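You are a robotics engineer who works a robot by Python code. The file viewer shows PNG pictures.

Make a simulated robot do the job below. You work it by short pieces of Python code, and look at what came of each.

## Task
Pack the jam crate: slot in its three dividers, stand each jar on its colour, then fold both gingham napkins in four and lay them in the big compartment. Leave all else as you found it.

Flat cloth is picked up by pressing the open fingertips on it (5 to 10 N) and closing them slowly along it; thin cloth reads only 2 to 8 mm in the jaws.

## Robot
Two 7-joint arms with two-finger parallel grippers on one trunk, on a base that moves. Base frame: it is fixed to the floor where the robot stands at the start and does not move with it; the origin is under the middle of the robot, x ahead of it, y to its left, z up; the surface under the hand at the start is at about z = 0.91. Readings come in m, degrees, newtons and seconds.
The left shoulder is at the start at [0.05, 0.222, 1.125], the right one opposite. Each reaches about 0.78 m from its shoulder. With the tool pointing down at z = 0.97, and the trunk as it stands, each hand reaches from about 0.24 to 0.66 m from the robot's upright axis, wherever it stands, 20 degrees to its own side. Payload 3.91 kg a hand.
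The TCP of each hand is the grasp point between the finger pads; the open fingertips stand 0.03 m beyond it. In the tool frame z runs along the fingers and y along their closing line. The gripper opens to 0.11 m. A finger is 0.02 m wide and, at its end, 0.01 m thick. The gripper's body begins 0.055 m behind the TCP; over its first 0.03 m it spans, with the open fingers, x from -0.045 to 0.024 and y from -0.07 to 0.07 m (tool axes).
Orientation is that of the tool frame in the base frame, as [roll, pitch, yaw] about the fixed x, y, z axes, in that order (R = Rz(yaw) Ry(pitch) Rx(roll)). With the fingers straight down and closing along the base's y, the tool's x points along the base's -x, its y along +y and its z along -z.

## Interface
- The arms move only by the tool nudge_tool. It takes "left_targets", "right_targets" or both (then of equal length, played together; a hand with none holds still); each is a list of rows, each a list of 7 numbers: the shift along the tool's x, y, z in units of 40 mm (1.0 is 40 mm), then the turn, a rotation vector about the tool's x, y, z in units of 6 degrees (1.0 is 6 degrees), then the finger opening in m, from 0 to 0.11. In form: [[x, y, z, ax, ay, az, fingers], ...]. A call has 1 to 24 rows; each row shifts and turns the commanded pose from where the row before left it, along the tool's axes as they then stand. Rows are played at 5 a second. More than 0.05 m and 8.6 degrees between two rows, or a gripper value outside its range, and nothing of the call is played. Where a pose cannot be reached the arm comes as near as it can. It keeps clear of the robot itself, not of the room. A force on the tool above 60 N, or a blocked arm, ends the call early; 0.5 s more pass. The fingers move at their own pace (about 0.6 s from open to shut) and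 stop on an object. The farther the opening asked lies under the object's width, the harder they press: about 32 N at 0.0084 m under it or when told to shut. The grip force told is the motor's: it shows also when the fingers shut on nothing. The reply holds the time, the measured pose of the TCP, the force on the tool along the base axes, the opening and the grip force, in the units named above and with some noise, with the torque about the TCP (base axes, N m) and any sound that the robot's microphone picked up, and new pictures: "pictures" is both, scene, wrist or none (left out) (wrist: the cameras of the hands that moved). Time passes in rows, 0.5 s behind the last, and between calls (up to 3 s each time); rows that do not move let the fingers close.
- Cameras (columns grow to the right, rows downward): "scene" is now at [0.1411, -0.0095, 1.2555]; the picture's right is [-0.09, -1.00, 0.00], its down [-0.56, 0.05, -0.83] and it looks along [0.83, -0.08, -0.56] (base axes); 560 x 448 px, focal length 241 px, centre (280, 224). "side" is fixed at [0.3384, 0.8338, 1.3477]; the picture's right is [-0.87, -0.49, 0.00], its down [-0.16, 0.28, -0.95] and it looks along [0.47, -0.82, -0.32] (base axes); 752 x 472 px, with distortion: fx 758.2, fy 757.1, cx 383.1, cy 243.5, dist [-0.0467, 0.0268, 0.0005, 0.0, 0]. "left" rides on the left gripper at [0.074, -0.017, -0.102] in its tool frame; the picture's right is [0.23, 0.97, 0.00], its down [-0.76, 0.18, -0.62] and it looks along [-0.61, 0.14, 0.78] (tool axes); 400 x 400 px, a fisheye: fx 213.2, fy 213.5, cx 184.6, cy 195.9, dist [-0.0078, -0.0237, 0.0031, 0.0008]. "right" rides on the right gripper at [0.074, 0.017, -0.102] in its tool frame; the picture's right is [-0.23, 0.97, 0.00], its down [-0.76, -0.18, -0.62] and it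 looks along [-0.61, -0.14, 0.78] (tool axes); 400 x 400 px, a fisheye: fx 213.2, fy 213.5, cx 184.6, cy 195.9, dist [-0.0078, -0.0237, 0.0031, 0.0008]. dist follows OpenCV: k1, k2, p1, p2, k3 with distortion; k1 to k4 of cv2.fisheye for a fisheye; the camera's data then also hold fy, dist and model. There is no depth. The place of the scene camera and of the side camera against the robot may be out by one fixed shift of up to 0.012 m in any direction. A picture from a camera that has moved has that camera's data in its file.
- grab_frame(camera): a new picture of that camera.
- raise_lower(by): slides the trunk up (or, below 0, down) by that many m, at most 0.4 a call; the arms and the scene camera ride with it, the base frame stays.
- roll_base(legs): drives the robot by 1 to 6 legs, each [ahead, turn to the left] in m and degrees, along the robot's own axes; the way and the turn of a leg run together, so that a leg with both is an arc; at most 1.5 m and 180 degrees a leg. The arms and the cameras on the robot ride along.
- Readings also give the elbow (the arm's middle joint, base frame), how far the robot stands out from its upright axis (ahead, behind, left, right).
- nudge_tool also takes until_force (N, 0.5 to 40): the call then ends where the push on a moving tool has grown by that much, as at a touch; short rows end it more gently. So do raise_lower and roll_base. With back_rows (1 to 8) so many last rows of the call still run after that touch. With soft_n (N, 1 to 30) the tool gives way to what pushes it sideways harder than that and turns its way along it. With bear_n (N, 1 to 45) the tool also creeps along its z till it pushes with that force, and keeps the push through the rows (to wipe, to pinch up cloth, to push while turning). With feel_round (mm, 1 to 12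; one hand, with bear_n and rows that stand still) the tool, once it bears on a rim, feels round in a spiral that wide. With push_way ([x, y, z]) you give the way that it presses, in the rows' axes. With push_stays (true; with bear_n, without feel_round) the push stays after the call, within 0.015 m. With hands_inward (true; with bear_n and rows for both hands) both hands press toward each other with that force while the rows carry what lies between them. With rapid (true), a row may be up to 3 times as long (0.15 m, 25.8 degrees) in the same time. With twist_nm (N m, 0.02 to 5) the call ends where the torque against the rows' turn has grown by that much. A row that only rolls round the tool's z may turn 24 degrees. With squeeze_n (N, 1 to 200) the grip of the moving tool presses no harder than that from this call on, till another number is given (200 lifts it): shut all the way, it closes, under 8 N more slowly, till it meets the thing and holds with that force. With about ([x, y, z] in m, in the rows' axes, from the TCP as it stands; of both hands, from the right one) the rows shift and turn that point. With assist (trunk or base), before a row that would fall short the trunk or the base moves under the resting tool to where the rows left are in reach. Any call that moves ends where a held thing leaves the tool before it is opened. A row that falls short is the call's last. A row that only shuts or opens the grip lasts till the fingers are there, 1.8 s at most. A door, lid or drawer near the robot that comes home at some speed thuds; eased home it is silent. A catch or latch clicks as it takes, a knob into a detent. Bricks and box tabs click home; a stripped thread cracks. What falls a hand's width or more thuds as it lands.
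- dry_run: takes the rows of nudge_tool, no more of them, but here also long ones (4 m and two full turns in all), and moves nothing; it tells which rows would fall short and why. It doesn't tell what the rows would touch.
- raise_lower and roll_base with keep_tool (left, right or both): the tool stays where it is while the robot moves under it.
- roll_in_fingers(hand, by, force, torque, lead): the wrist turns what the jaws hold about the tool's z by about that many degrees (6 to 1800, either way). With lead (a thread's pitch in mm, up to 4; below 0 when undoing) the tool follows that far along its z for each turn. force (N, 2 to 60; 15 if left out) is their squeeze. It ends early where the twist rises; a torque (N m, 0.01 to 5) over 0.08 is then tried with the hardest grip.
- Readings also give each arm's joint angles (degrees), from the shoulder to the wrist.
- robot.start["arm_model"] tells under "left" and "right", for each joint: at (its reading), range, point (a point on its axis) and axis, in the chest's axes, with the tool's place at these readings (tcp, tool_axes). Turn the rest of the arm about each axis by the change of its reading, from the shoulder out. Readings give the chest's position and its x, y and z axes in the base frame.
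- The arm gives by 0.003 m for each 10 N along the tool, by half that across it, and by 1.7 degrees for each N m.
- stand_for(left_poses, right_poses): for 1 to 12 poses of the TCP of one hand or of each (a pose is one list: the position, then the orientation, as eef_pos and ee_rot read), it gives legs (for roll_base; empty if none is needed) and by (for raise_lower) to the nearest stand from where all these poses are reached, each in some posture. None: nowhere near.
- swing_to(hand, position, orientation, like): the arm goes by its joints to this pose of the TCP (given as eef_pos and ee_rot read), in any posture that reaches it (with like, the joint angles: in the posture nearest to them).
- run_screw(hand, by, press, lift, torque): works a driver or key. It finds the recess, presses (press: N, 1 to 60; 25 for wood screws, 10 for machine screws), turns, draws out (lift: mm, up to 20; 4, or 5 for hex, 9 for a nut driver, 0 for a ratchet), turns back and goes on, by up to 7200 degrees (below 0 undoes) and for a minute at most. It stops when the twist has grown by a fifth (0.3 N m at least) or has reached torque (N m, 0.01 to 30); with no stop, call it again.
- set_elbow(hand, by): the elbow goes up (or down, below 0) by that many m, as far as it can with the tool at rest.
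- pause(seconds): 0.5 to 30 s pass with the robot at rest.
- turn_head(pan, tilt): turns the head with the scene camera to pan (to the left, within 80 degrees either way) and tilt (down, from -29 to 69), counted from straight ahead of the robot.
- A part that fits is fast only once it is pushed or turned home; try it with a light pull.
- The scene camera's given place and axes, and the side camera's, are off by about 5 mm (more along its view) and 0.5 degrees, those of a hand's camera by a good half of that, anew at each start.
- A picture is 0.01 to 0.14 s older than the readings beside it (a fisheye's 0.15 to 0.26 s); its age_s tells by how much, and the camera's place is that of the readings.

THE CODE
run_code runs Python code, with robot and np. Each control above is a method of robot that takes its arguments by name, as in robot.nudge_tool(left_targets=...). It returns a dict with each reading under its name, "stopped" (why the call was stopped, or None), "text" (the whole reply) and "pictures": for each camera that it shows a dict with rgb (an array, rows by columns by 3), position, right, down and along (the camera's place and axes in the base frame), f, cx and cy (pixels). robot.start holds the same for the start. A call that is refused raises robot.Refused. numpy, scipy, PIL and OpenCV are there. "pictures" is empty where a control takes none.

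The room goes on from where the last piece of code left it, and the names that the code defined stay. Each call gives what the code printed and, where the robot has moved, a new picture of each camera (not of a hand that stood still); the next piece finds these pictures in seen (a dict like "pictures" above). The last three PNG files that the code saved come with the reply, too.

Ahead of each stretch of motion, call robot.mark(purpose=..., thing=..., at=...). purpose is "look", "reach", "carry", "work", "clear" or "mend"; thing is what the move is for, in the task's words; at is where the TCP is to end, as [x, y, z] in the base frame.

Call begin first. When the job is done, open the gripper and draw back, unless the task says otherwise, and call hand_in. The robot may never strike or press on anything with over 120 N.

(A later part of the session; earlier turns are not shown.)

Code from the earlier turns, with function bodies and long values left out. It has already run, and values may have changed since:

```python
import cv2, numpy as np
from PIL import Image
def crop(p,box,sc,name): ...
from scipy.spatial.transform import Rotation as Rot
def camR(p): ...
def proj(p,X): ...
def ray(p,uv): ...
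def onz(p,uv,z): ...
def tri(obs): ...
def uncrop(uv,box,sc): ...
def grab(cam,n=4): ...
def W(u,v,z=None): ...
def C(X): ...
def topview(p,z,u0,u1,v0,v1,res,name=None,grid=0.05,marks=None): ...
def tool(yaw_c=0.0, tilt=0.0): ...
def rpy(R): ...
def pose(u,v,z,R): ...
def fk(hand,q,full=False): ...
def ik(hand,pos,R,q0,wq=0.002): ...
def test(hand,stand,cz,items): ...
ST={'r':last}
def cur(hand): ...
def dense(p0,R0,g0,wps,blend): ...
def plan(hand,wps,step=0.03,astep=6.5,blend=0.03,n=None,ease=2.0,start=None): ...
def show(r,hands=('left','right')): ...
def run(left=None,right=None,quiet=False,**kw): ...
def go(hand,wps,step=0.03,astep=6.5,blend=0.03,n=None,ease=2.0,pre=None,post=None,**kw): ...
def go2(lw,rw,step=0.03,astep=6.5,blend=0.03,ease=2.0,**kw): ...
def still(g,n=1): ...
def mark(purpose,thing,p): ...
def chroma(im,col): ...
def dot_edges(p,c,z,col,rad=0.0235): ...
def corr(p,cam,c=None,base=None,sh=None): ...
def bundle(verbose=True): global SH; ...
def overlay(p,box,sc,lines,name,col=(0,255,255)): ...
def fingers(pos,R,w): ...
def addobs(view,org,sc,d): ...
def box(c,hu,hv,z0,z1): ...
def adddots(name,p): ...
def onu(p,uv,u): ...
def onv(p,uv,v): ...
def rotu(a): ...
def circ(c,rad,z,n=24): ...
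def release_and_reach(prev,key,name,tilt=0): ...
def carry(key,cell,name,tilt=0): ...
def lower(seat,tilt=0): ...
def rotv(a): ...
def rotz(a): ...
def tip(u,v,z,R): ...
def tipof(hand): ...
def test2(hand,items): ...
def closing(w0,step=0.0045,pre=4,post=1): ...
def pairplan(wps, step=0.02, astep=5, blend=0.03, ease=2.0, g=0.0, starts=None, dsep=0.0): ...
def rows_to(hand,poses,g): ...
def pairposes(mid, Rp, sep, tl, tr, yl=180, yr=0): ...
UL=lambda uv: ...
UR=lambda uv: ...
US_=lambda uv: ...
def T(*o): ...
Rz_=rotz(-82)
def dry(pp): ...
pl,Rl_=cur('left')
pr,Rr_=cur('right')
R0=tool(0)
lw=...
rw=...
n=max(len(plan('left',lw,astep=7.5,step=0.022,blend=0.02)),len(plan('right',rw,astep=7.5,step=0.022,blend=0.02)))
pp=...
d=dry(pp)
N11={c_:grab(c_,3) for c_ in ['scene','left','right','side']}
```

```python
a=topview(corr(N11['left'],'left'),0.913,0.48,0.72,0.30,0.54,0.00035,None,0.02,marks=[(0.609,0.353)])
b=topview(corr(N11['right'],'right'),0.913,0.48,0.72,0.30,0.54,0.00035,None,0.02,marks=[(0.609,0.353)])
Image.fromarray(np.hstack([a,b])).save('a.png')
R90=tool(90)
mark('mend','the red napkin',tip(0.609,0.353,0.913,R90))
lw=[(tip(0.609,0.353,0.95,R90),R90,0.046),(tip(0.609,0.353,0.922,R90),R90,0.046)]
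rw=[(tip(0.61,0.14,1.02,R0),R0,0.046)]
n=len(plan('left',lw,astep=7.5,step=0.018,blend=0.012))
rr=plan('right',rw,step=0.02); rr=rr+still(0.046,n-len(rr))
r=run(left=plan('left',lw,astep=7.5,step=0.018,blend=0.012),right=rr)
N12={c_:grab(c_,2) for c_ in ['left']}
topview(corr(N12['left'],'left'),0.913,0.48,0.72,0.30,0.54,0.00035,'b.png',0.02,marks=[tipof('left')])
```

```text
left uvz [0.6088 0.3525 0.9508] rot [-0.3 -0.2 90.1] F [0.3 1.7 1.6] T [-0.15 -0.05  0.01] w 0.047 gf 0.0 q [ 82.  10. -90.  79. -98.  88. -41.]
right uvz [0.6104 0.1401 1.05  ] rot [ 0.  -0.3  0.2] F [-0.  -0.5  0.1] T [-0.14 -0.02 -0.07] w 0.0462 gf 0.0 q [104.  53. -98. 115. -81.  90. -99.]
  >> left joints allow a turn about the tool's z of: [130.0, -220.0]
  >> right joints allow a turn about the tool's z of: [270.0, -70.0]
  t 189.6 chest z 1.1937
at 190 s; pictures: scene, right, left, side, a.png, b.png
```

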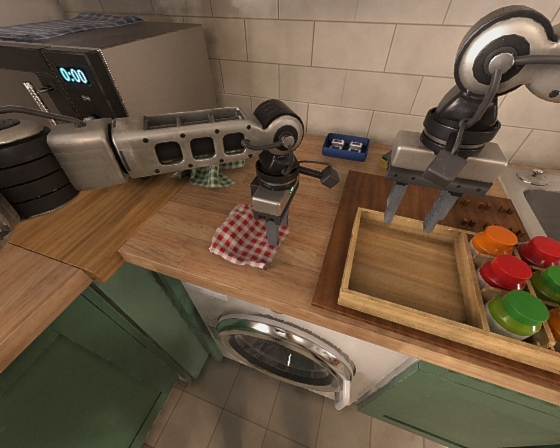

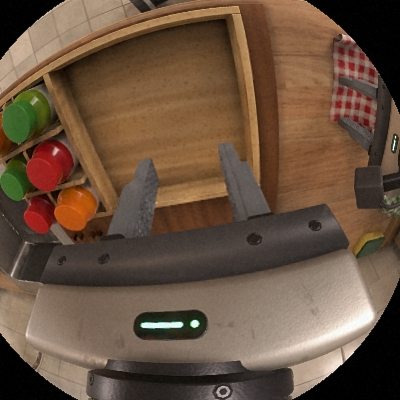

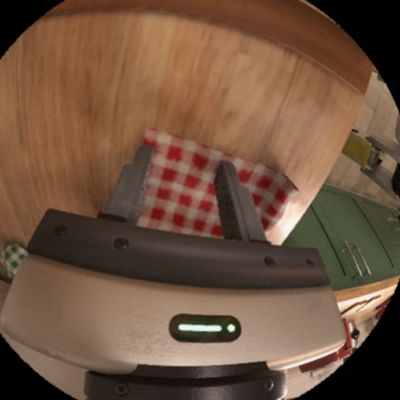

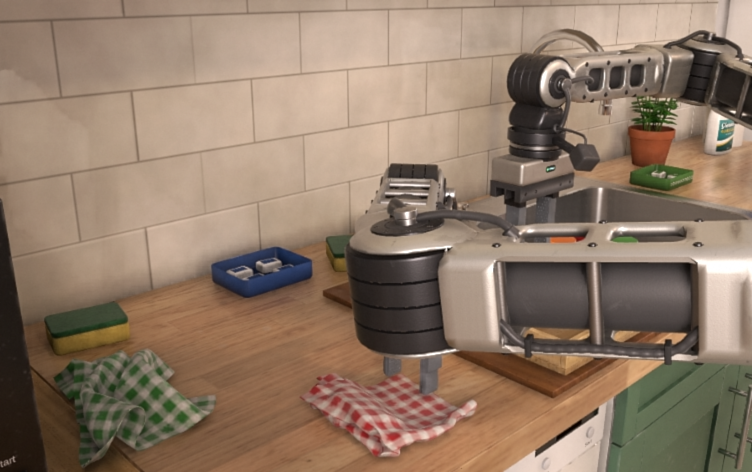

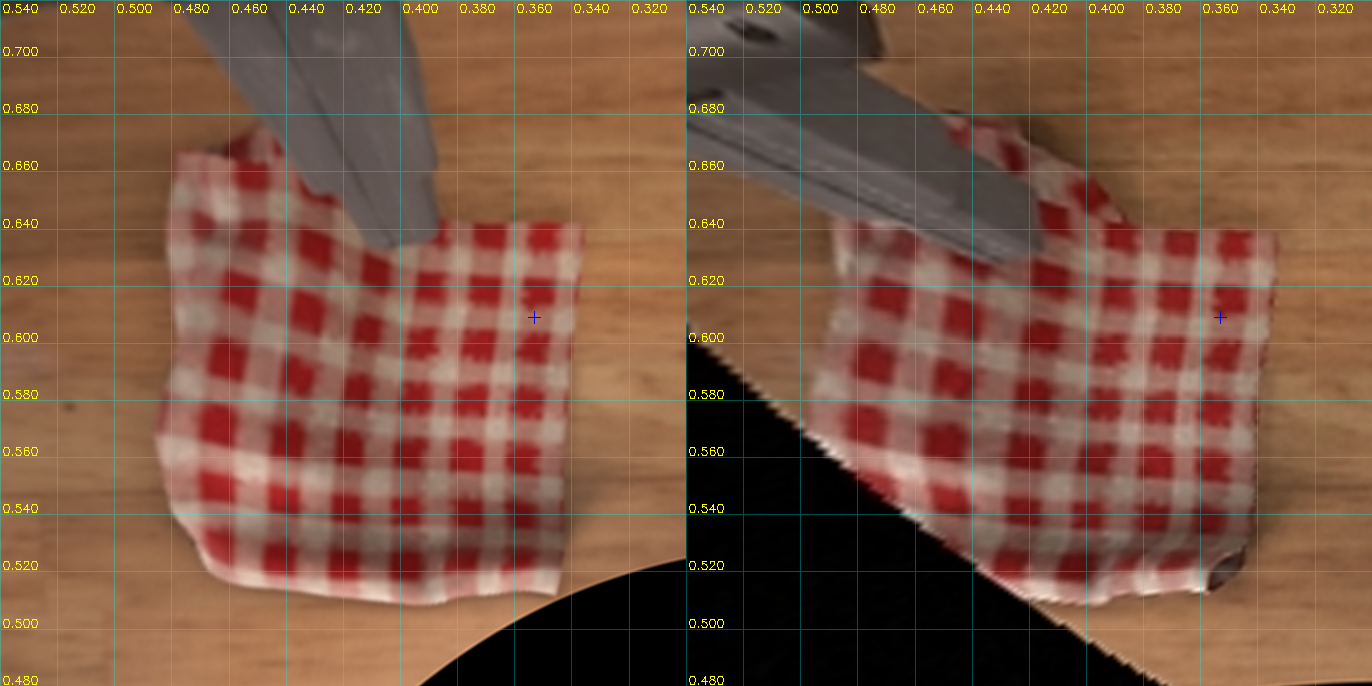

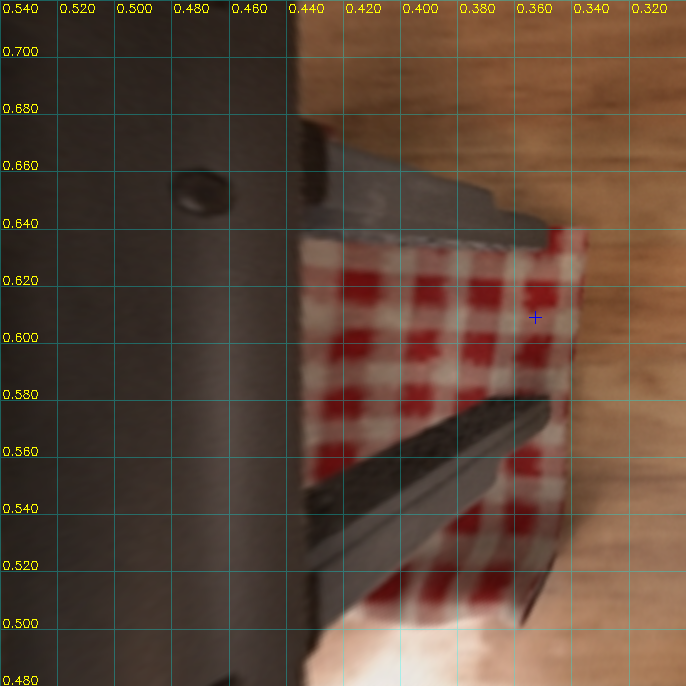

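```python
r=go('left',[(tip(0.606,0.351,0.9155,R90),R90,0.046)],step=0.006,ease=0.5,quiet=True)
r=run(left=closing(0.046,pre=3),bear_n=8)
M1={c_:grab(c_,2) for c_ in ['left','right']}
if r['left_grip_width']>0.0008:
    r=go('left',[(tip(0.60,0.365,0.962,tool(100)),tool(100),0.0)],step=0.012,ease=1.0)
N13={c_:grab(c_,3) for c_ in ['scene','left','right','side']}
crop(M1['left'],(100,90,330,260),5,'a.png'); crop(N13['left'],(100,90,330,260),5,'b.png'); crop(N13['scene'],(190,170,310,280),8,'c.png')
```

```text
left uvz [0.6058 0.3505 0.9424] rot [-0.2  0.1 89.8] F [-0.5  0.8  6.5] T [-0.09 -0.12 -0.09] w 0.0 gf 21.5 q [ 82.  10. -90.  79. -98.  87. -41.]
  >> left joints allow a turn about the tool's z of: [130.0, -230.0]
  t 193.7 chest z 1.1937
at 194 s; pictures: scene, left, side, a.png, b.png, c.png
```

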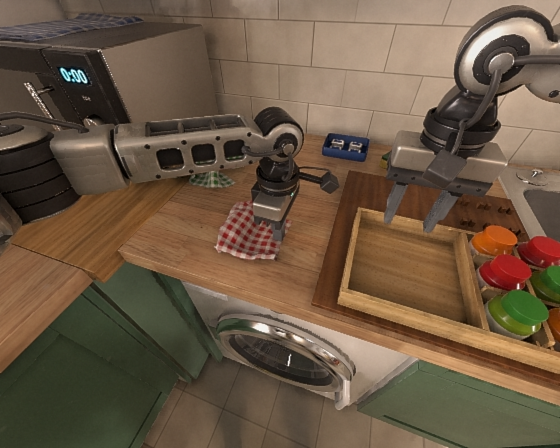

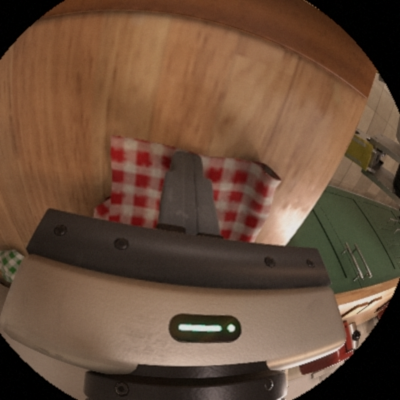

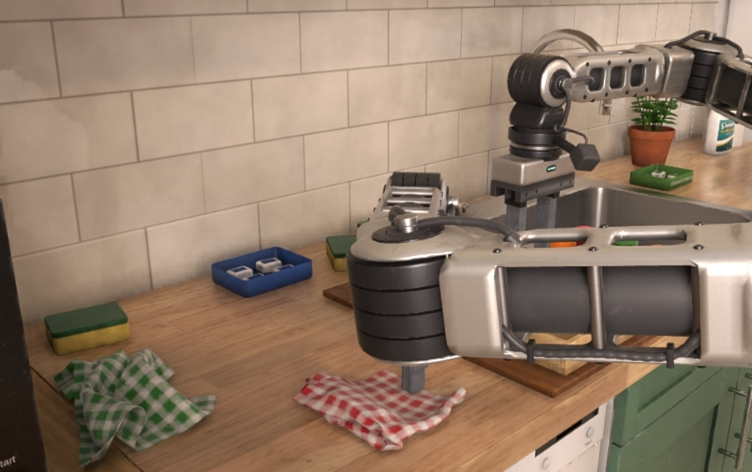

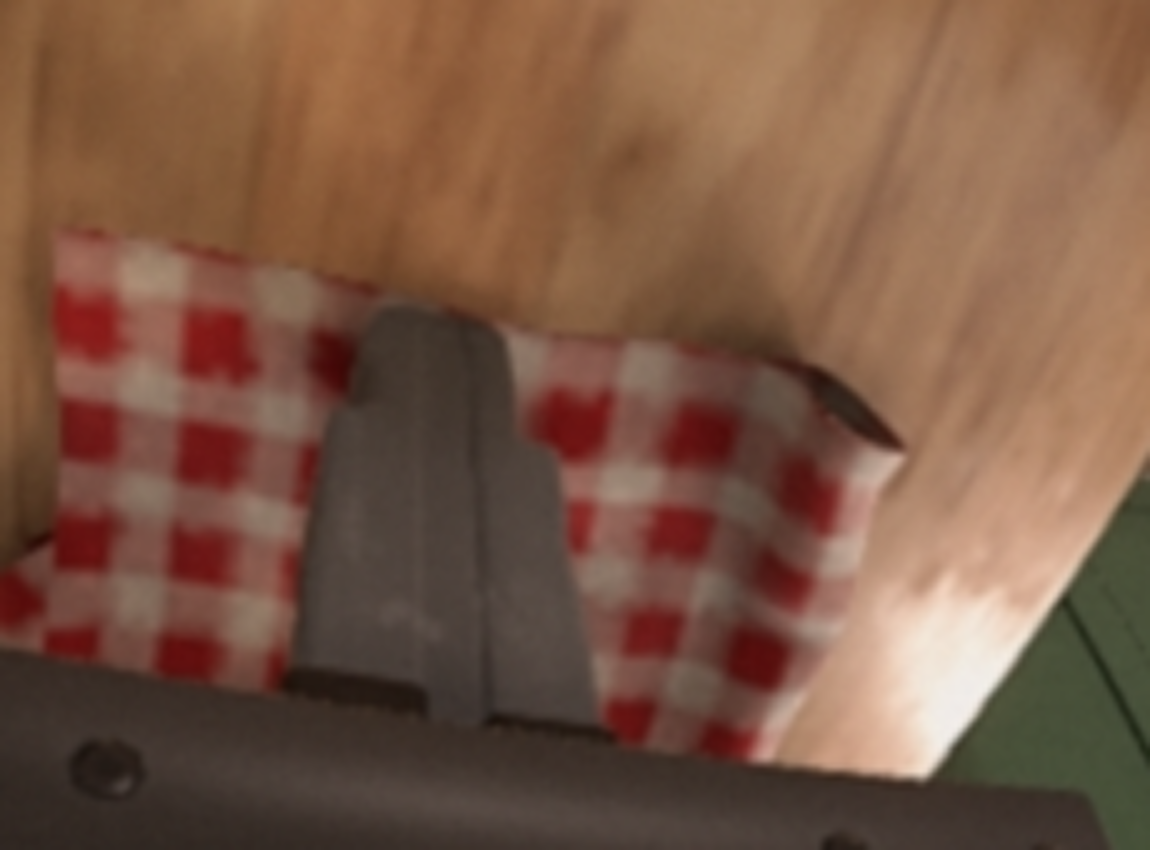

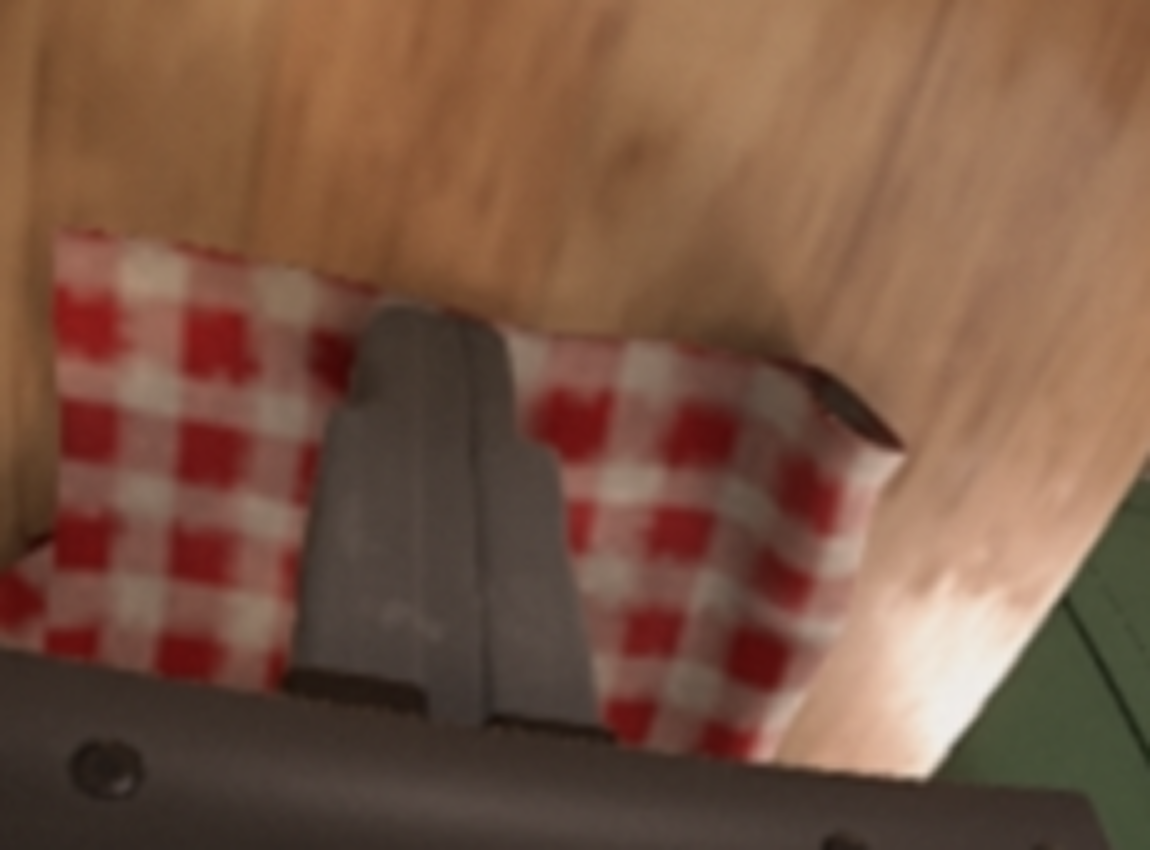

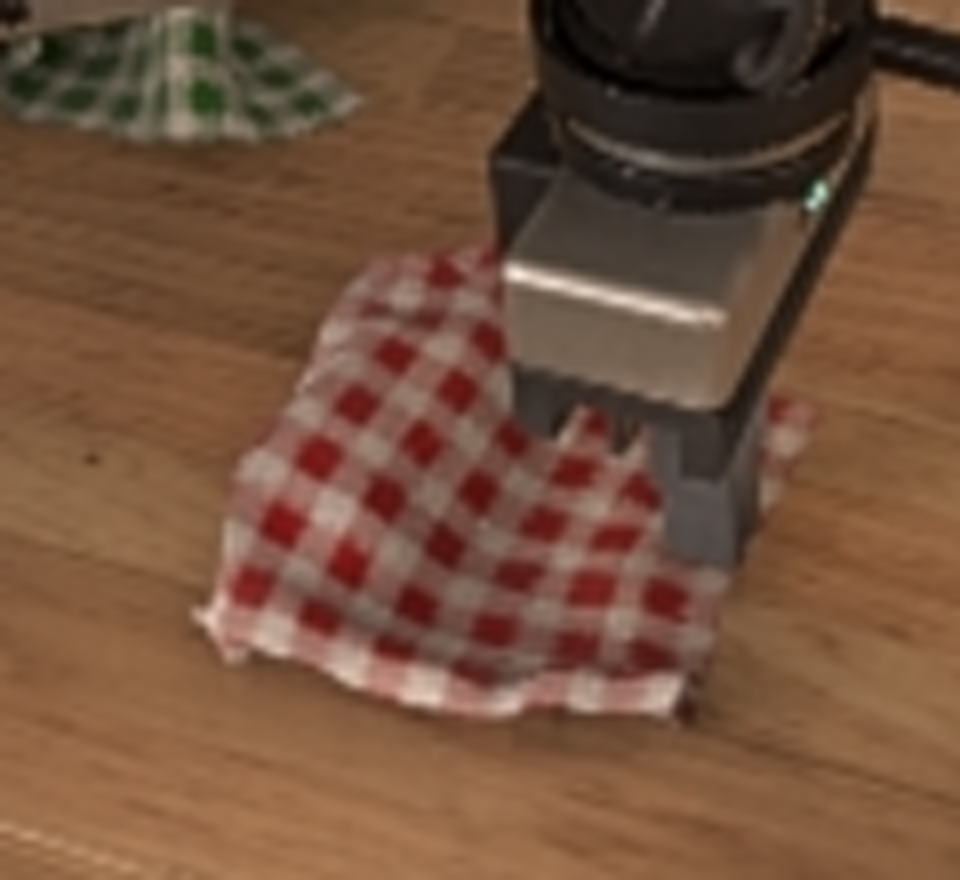

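```python
a=topview(corr(N13['left'],'left'),0.9125,0.50,0.70,0.30,0.44,0.00025,None,0.01)
b=topview(corr(N13['right'],'right'),0.9125,0.50,0.70,0.30,0.44,0.00025,None,0.01)
Image.fromarray(np.hstack([a,b])).save('a.png')
crop(N13['side'],(290,350,480,460),7,'b.png')
```

```text
at 194 s; pictures: a.png, b.png
```

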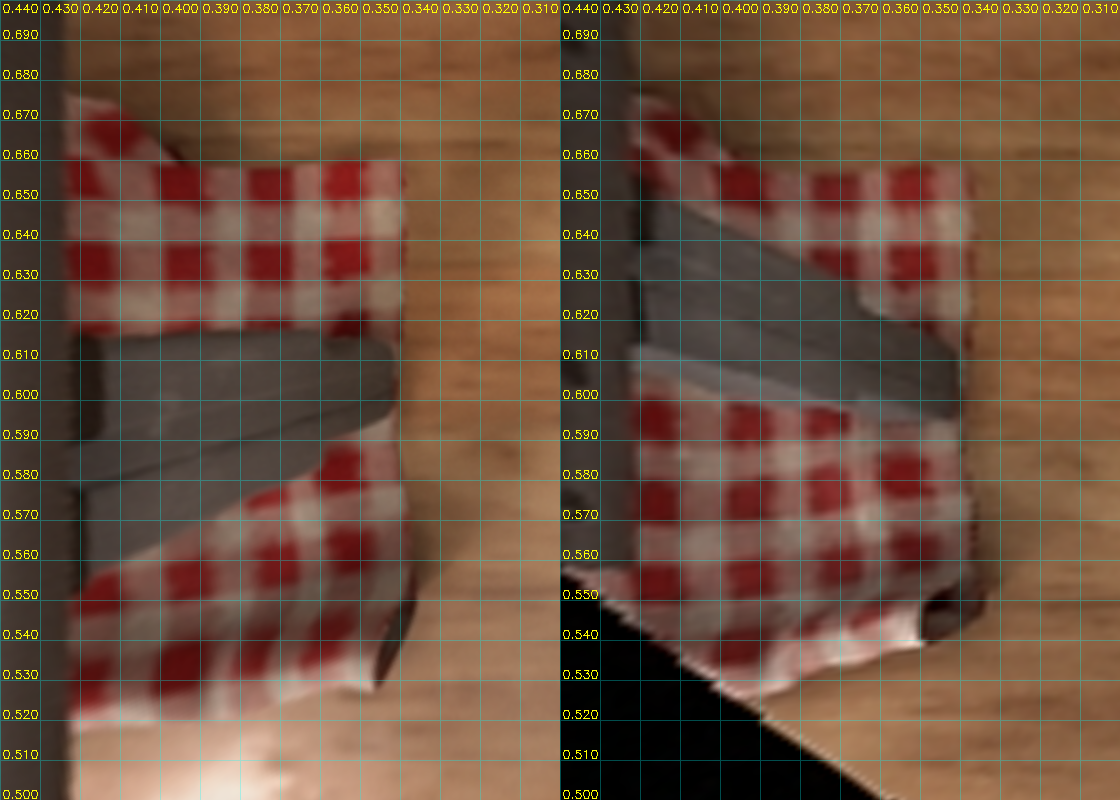

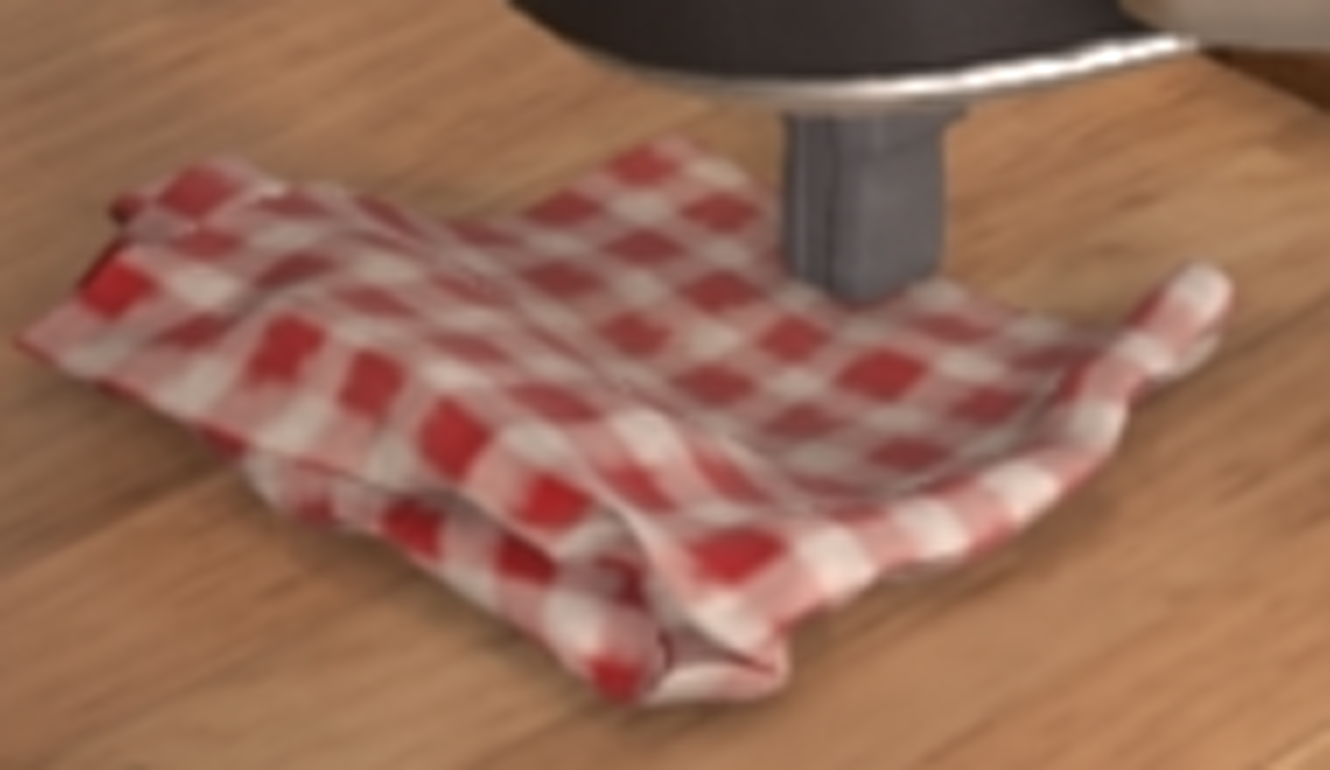

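```python
Rq=rotv(0.4)@R90
mark('mend','the red napkin',tip(0.628,0.341,0.912,Rq))
r=go('left',[(tip(0.606,0.3505,0.922,R90),R90,0.0),(tip(0.628,0.341,0.922,Rq),Rq,0.04),(tip(0.628,0.341,0.9165,Rq),Rq,0.04)],step=0.008,blend=0.003,ease=0.7,post=still(0.04,2))
r=run(left=still(0.04,6),bear_n=9,push_stays=True)
```

```text
left uvz [0.6278 0.3416 0.9433] rot [ 0.3  0.  89.8] F [-1.   1.7  2. ] T [-0.   -0.2  -0.06] w 0.0402 gf 0.1 q [ 82.   6. -90.  71. -97.  87. -44.]
  >> left joints allow a turn about the tool's z of: [120.0, -220.0]
  t 195.4 chest z 1.1937
left uvz [0.6279 0.3416 0.9416] rot [ 0.5 -0.2 89.8] F [-1.5  1.9  8.2] T [ 0.04 -0.07 -0.05] w 0.0402 gf 0.4 q [ 82.   6. -90.  70. -97.  87. -45.]
  >> left joints allow a turn about the tool's z of: [120.0, -220.0]
  t 196.8 chest z 1.1937
at 197 s; pictures: scene, left, side
```

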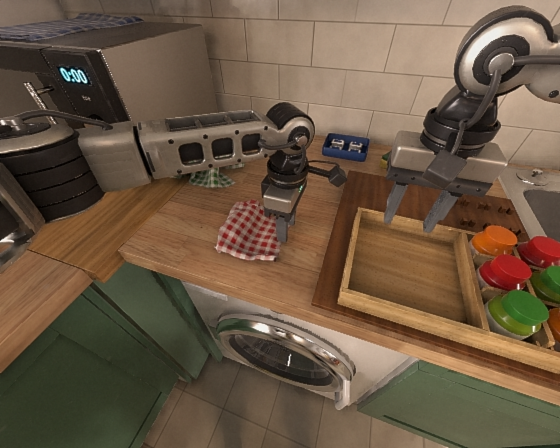

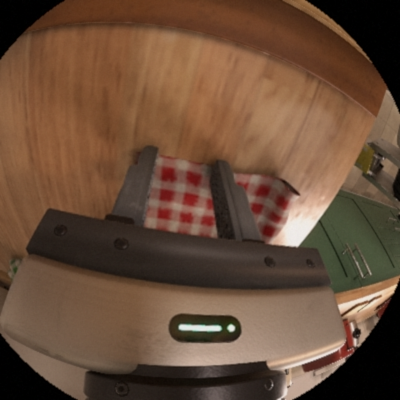

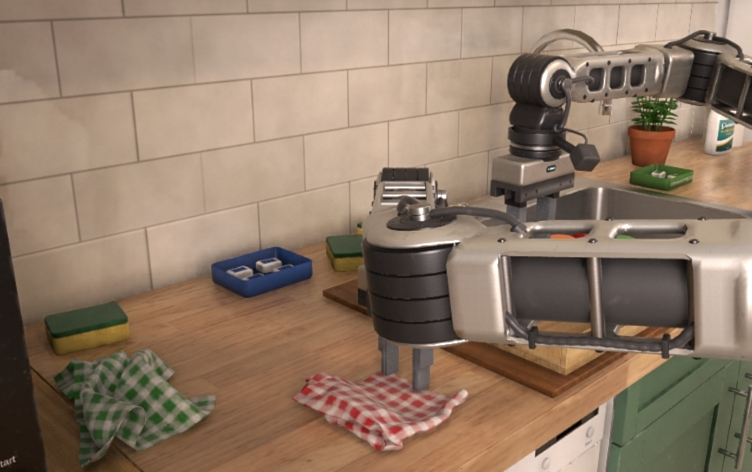

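```python
def rollrow(hand,axis_uvz,deg,g,n=1):
    p,R=cur(hand); w=R.T@W(*axis_uvz)*deg/6/n
    return [[0,0,0,float(w[0]),float(w[1]),float(w[2]),g] for i in range(n)]
r=run(left=rollrow('left',(0,1,0),1.0,0.04,2)+still(0.04,4),bear_n=9,push_stays=True)
```

```text
left uvz [0.6287 0.3414 0.9415] rot [ 1.3 -0.3 90.2] F [-2.8  2.6  9.5] T [ 0.03 -0.29 -0.17] w 0.0402 gf 0.1 q [ 82.   5. -90.  69. -97.  88. -45.]
  >> left joints allow a turn about the tool's z of: [120.0, -220.0]
  t 198.2 chest z 1.1937
at 198 s; pictures: scene, side
```

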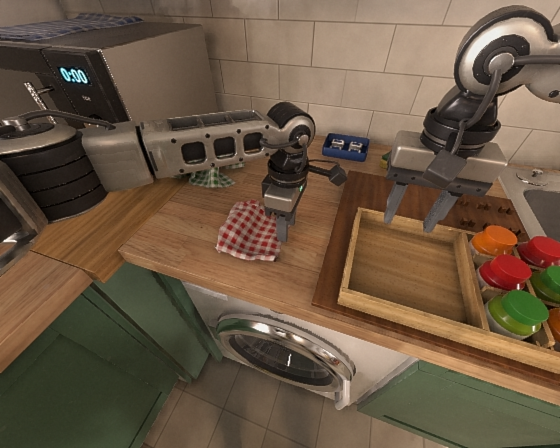

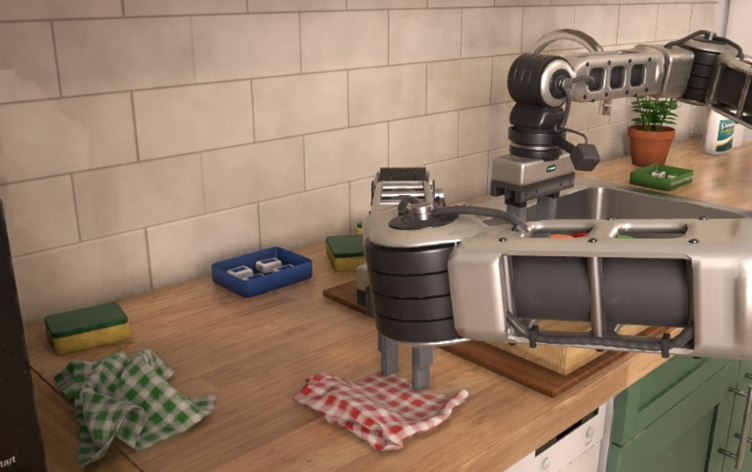

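```python
rows=rollrow('left',(0,1,0),-0.15,0.04,1)+closing(0.04,step=0.004,pre=1)
r=run(left=rows,bear_n=9)
M2={c_:grab(c_,2) for c_ in ['left','side']}
crop(M2['left'],(100,90,330,260),5,'a.png'); crop(M2['side'],(290,350,480,460),7,'b.png')
```

```text
left uvz [0.6283 0.3408 0.9415] rot [ 1.5 -0.2 90.1] F [-2.  -0.4  8.9] T [ 0.21 -0.26 -0.15] w 0.0019 gf 32.0 q [ 82.   5. -90.  69. -96.  88. -45.]
  >> left joints allow a turn about the tool's z of: [120.0, -220.0]
  t 202.8 chest z 1.1937
at 203 s; pictures: scene, left, side, a.png, b.png
```

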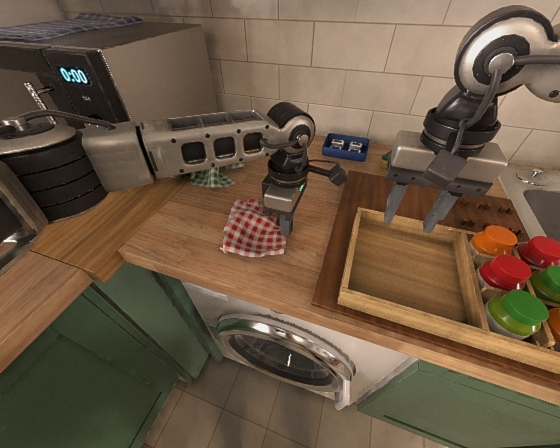

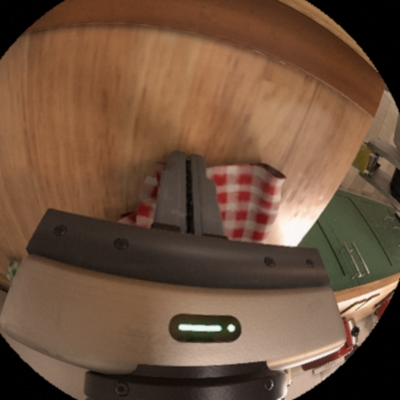

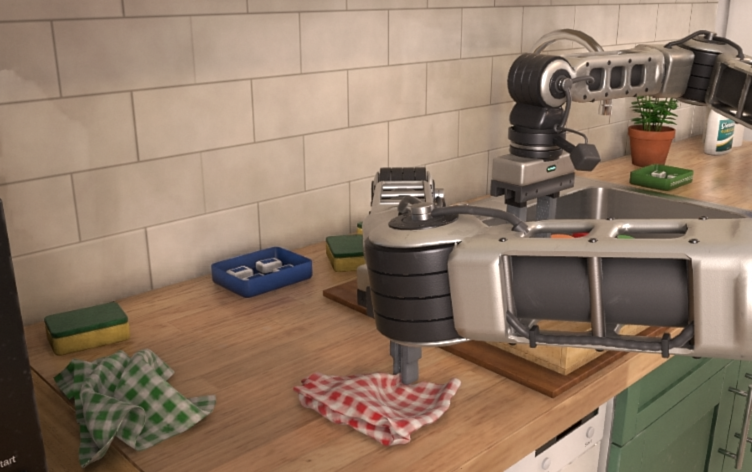

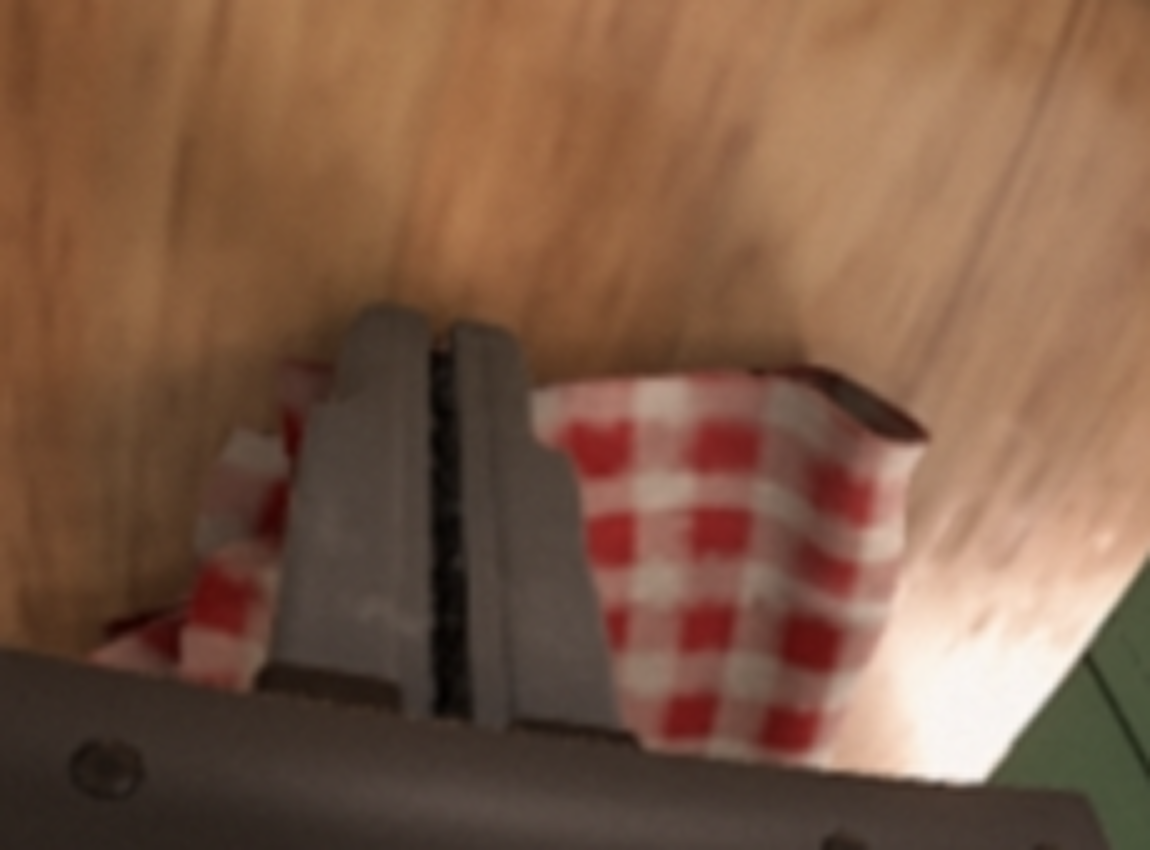

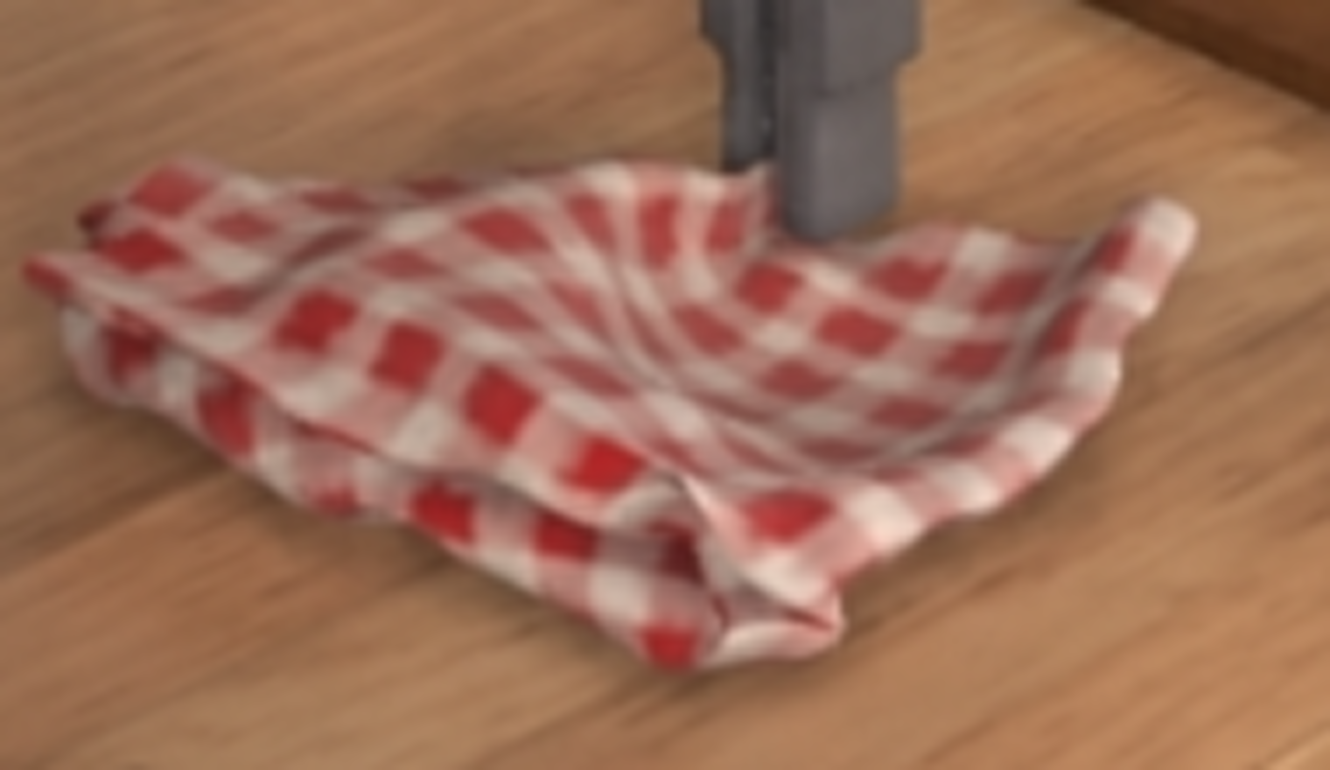

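```python
Rl2=rotu(-28)@tool(145); print(C(Rl2[:,2]))
mark('mend','the red napkin',tip(0.575,0.435,0.982,Rl2))
r=go('left',[(tip(0.618,0.355,0.965,tool(102)),tool(102),0.0),(tip(0.575,0.435,0.982,Rl2),Rl2,0.0)],step=0.014,astep=6,blend=0.03)
M3={c_:grab(c_,3) for c_ in ['left','right','side','scene']}
a=topview(corr(M3['scene'],'scene'),0.9125,0.50,0.74,0.28,0.52,0.0004,None,0.02)
b=topview(corr(M3['right'],'right'),0.9125,0.50,0.74,0.28,0.52,0.0004,None,0.02)
c=topview(corr(M3['left'],'left'),0.9125,0.50,0.74,0.28,0.52,0.0004,None,0.02)
Image.fromarray(np.vstack([np.hstack([a,b]),np.hstack([c,c*0])])).save('a.png')
```

```text
[-0.     -0.4695 -0.8829]
left uvz [0.5752 0.4494 1.0051] rot [ 26.4   8.1 146.6] F [ 0.4 -1.2 -1. ] T [ 0.3  -0.26 -0.17] w 0.0019 gf 31.8 q [ 76.  36. -74.  88. -77.  84.  -6.]
  >> left joints allow a turn about the tool's z of: [160.0, -180.0]
  t 206.2 chest z 1.1937
at 206 s; pictures: scene, left, side, a.png
```

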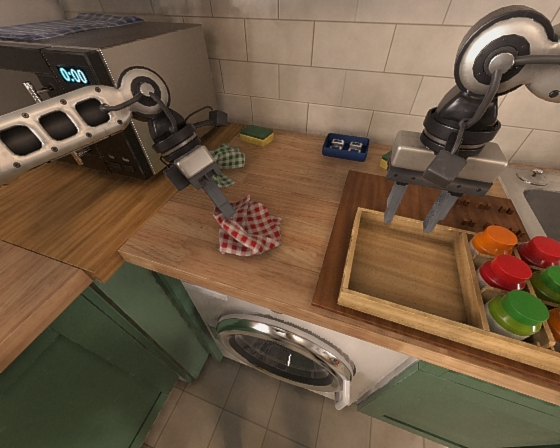

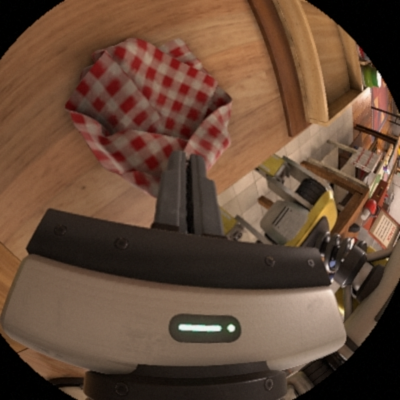

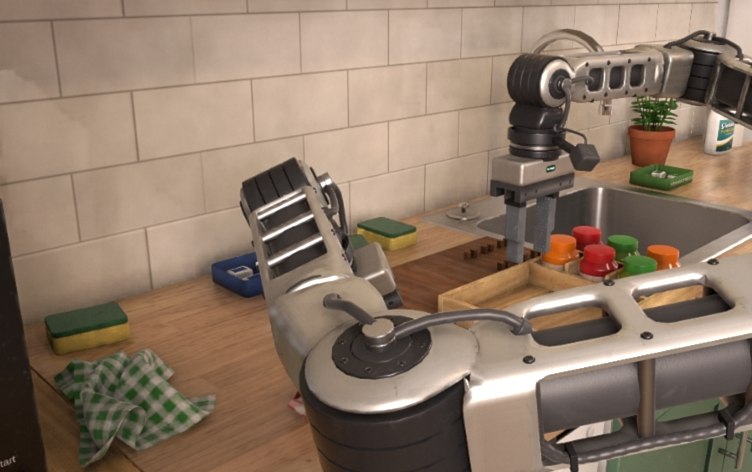

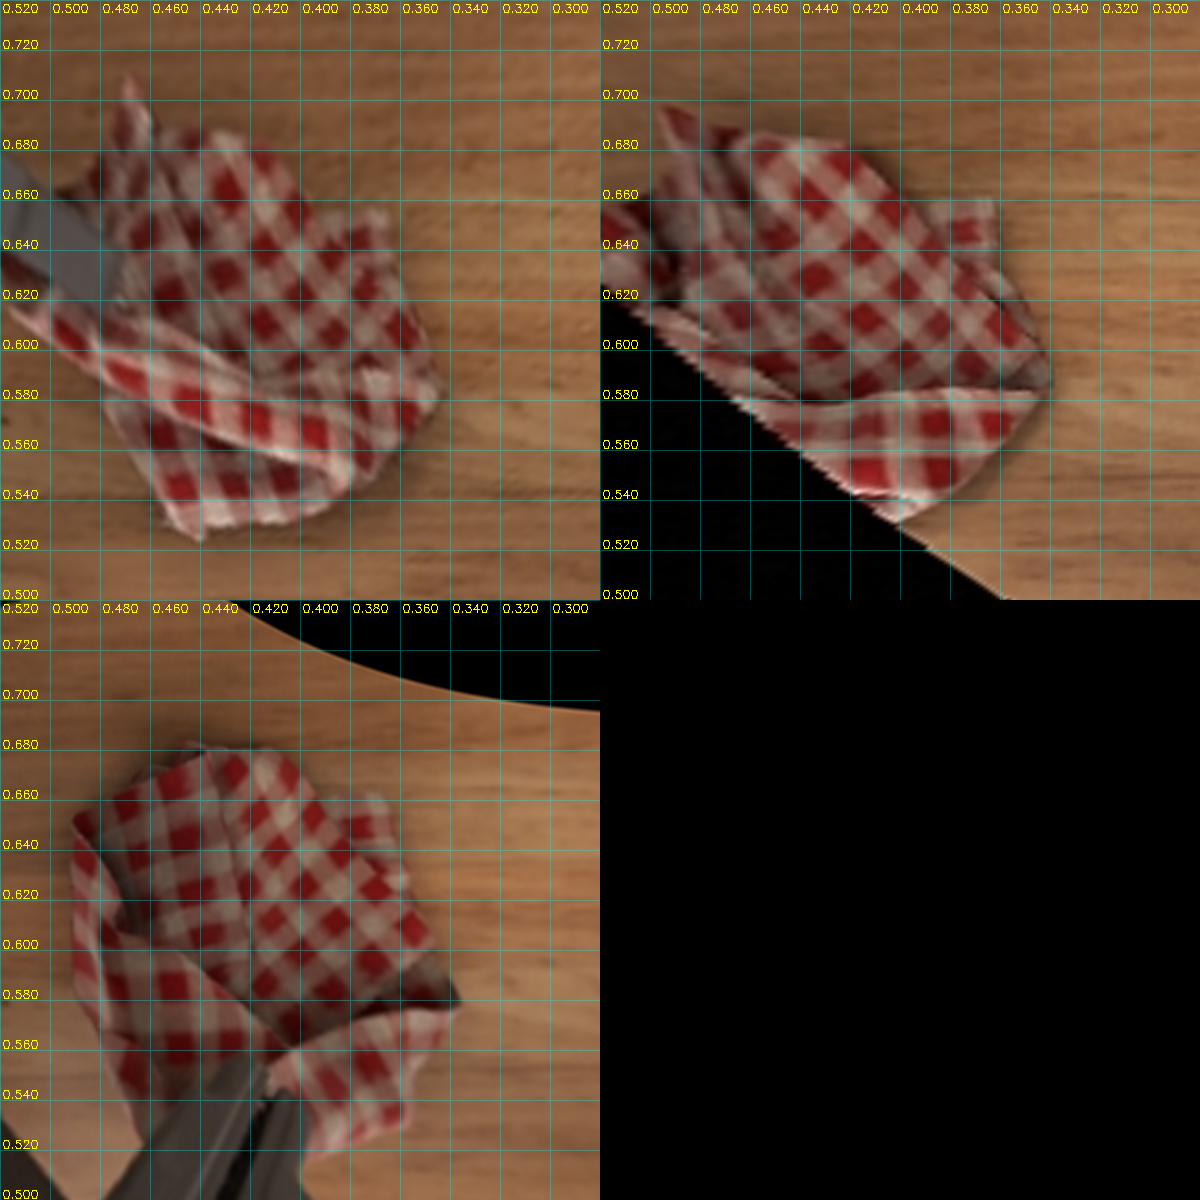

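```python
Rh=rotv(-35)@rotu(-25)@tool(170)
test2('left',[(tip(0.58,0.44,1.12,Rl2),Rl2),(tip(0.60,0.43,1.31,Rh),Rh)])
pp=dict(left=plan('left',[(tip(0.60,0.43,1.31,Rh),Rh,0.0)],step=0.022,astep=6))
d=dry(pp); print(d)
if 'every row' in d:
    mark('mend','the red napkin',tip(0.60,0.43,1.31,Rh))
    r=run(**pp)
    r=robot.turn_head(pan=0,tilt=32); ST['r']=r
    M4={c_:grab(c_,3) for c_ in ['left','right','side','scene']}
    crop(M4['scene'],(130,40,370,320),4,'a.png')
```

```text
left [0.58   0.4541 1.1465] [ 91.  33. -68.  81. -68.  98.  -1.] err 0.0 0.0
left [0.5844 0.4427 1.3323] [108.  35. -60.  86. -75.  88.  23.] err 0.0 0.0
every row is in reach
left uvz [0.5846 0.4444 1.332 ] rot [ 29.9  31.4 170.7] F [-0.7 -1.3 -2. ] T [ 0.02 -0.41  0.06] w 0.0019 gf 31.5 q [107.  35. -58.  86. -76.  89.  23.]
  >> left joints allow a turn about the tool's z of: [190.0, -150.0]
  t 210.1 chest z 1.1937
at 215 s; pictures: scene, left, side, a.png
```

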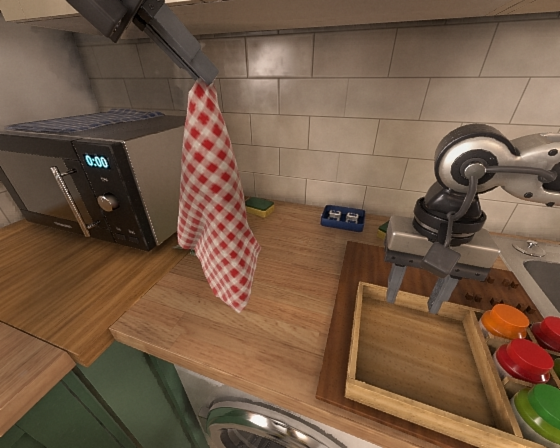

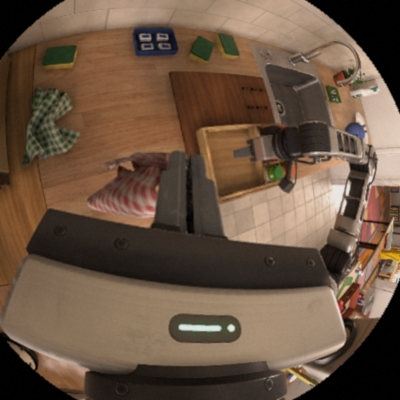

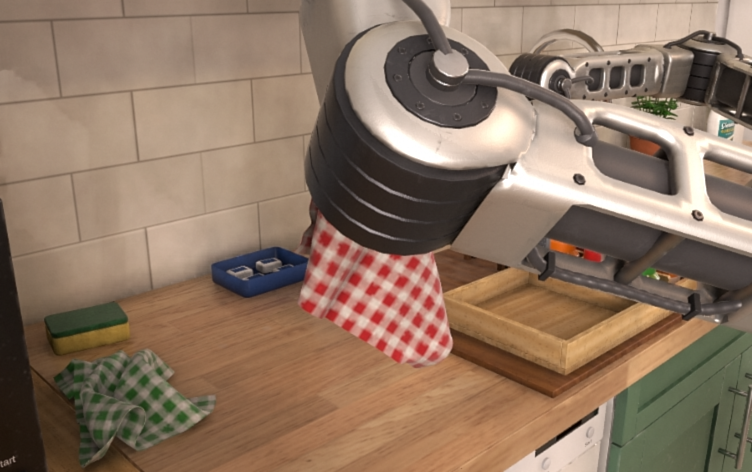

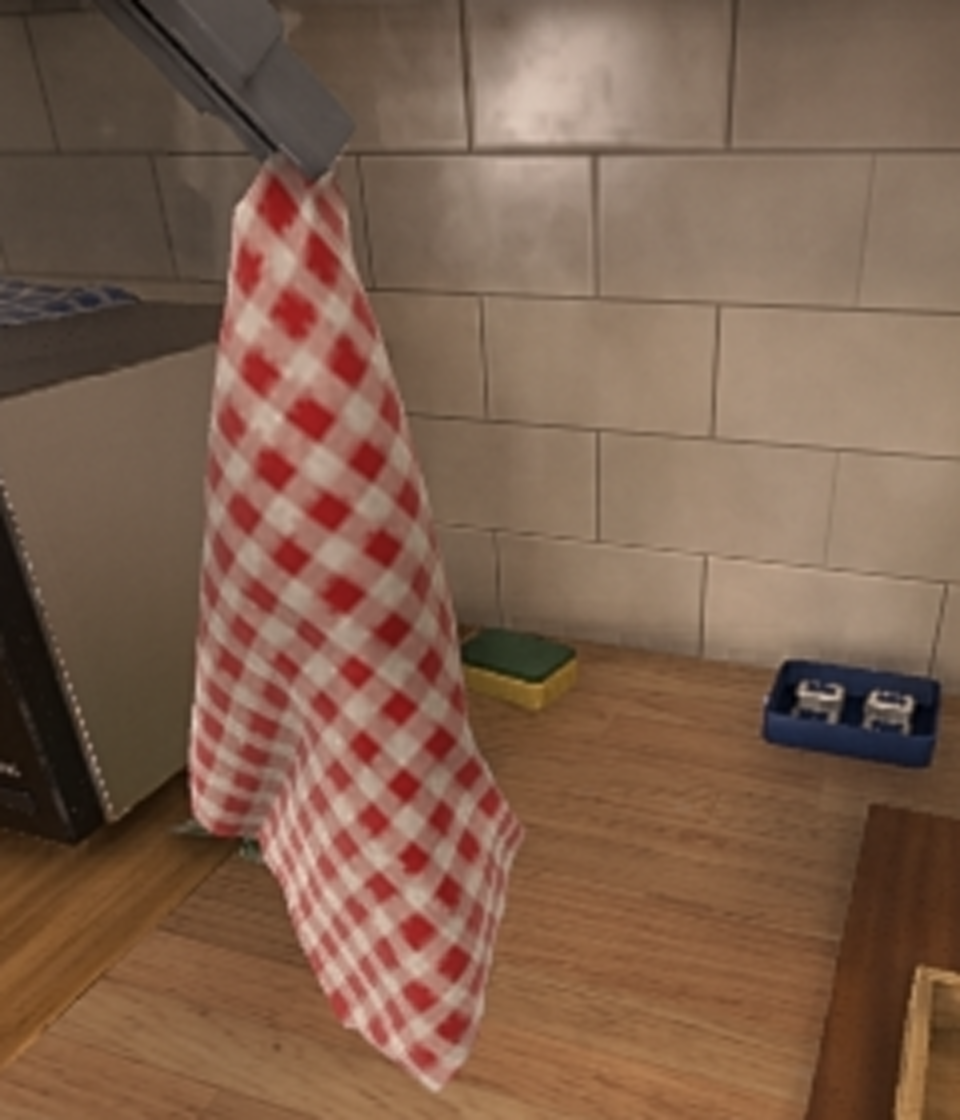

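```python
crop(M4['left'],(70,130,210,230),9,'a.png'); crop(M4['side'],(280,180,480,390),5,'b.png')
ps=corr(M4['scene'],'scene')
print('cupboard/wall junction',onu(ps,[(200,33),(400,25)],1.085))
crop(M4['scene'],(0,0,560,120),2.5,'c.png')
print(M4['right']['rgb'].shape)
```

```text
cupboard/wall junction [[1.085  0.7747 1.4224]
 [1.085  0.221  1.4122]]
(400, 400, 3)
at 215 s; pictures: a.png, b.png, c.png
```

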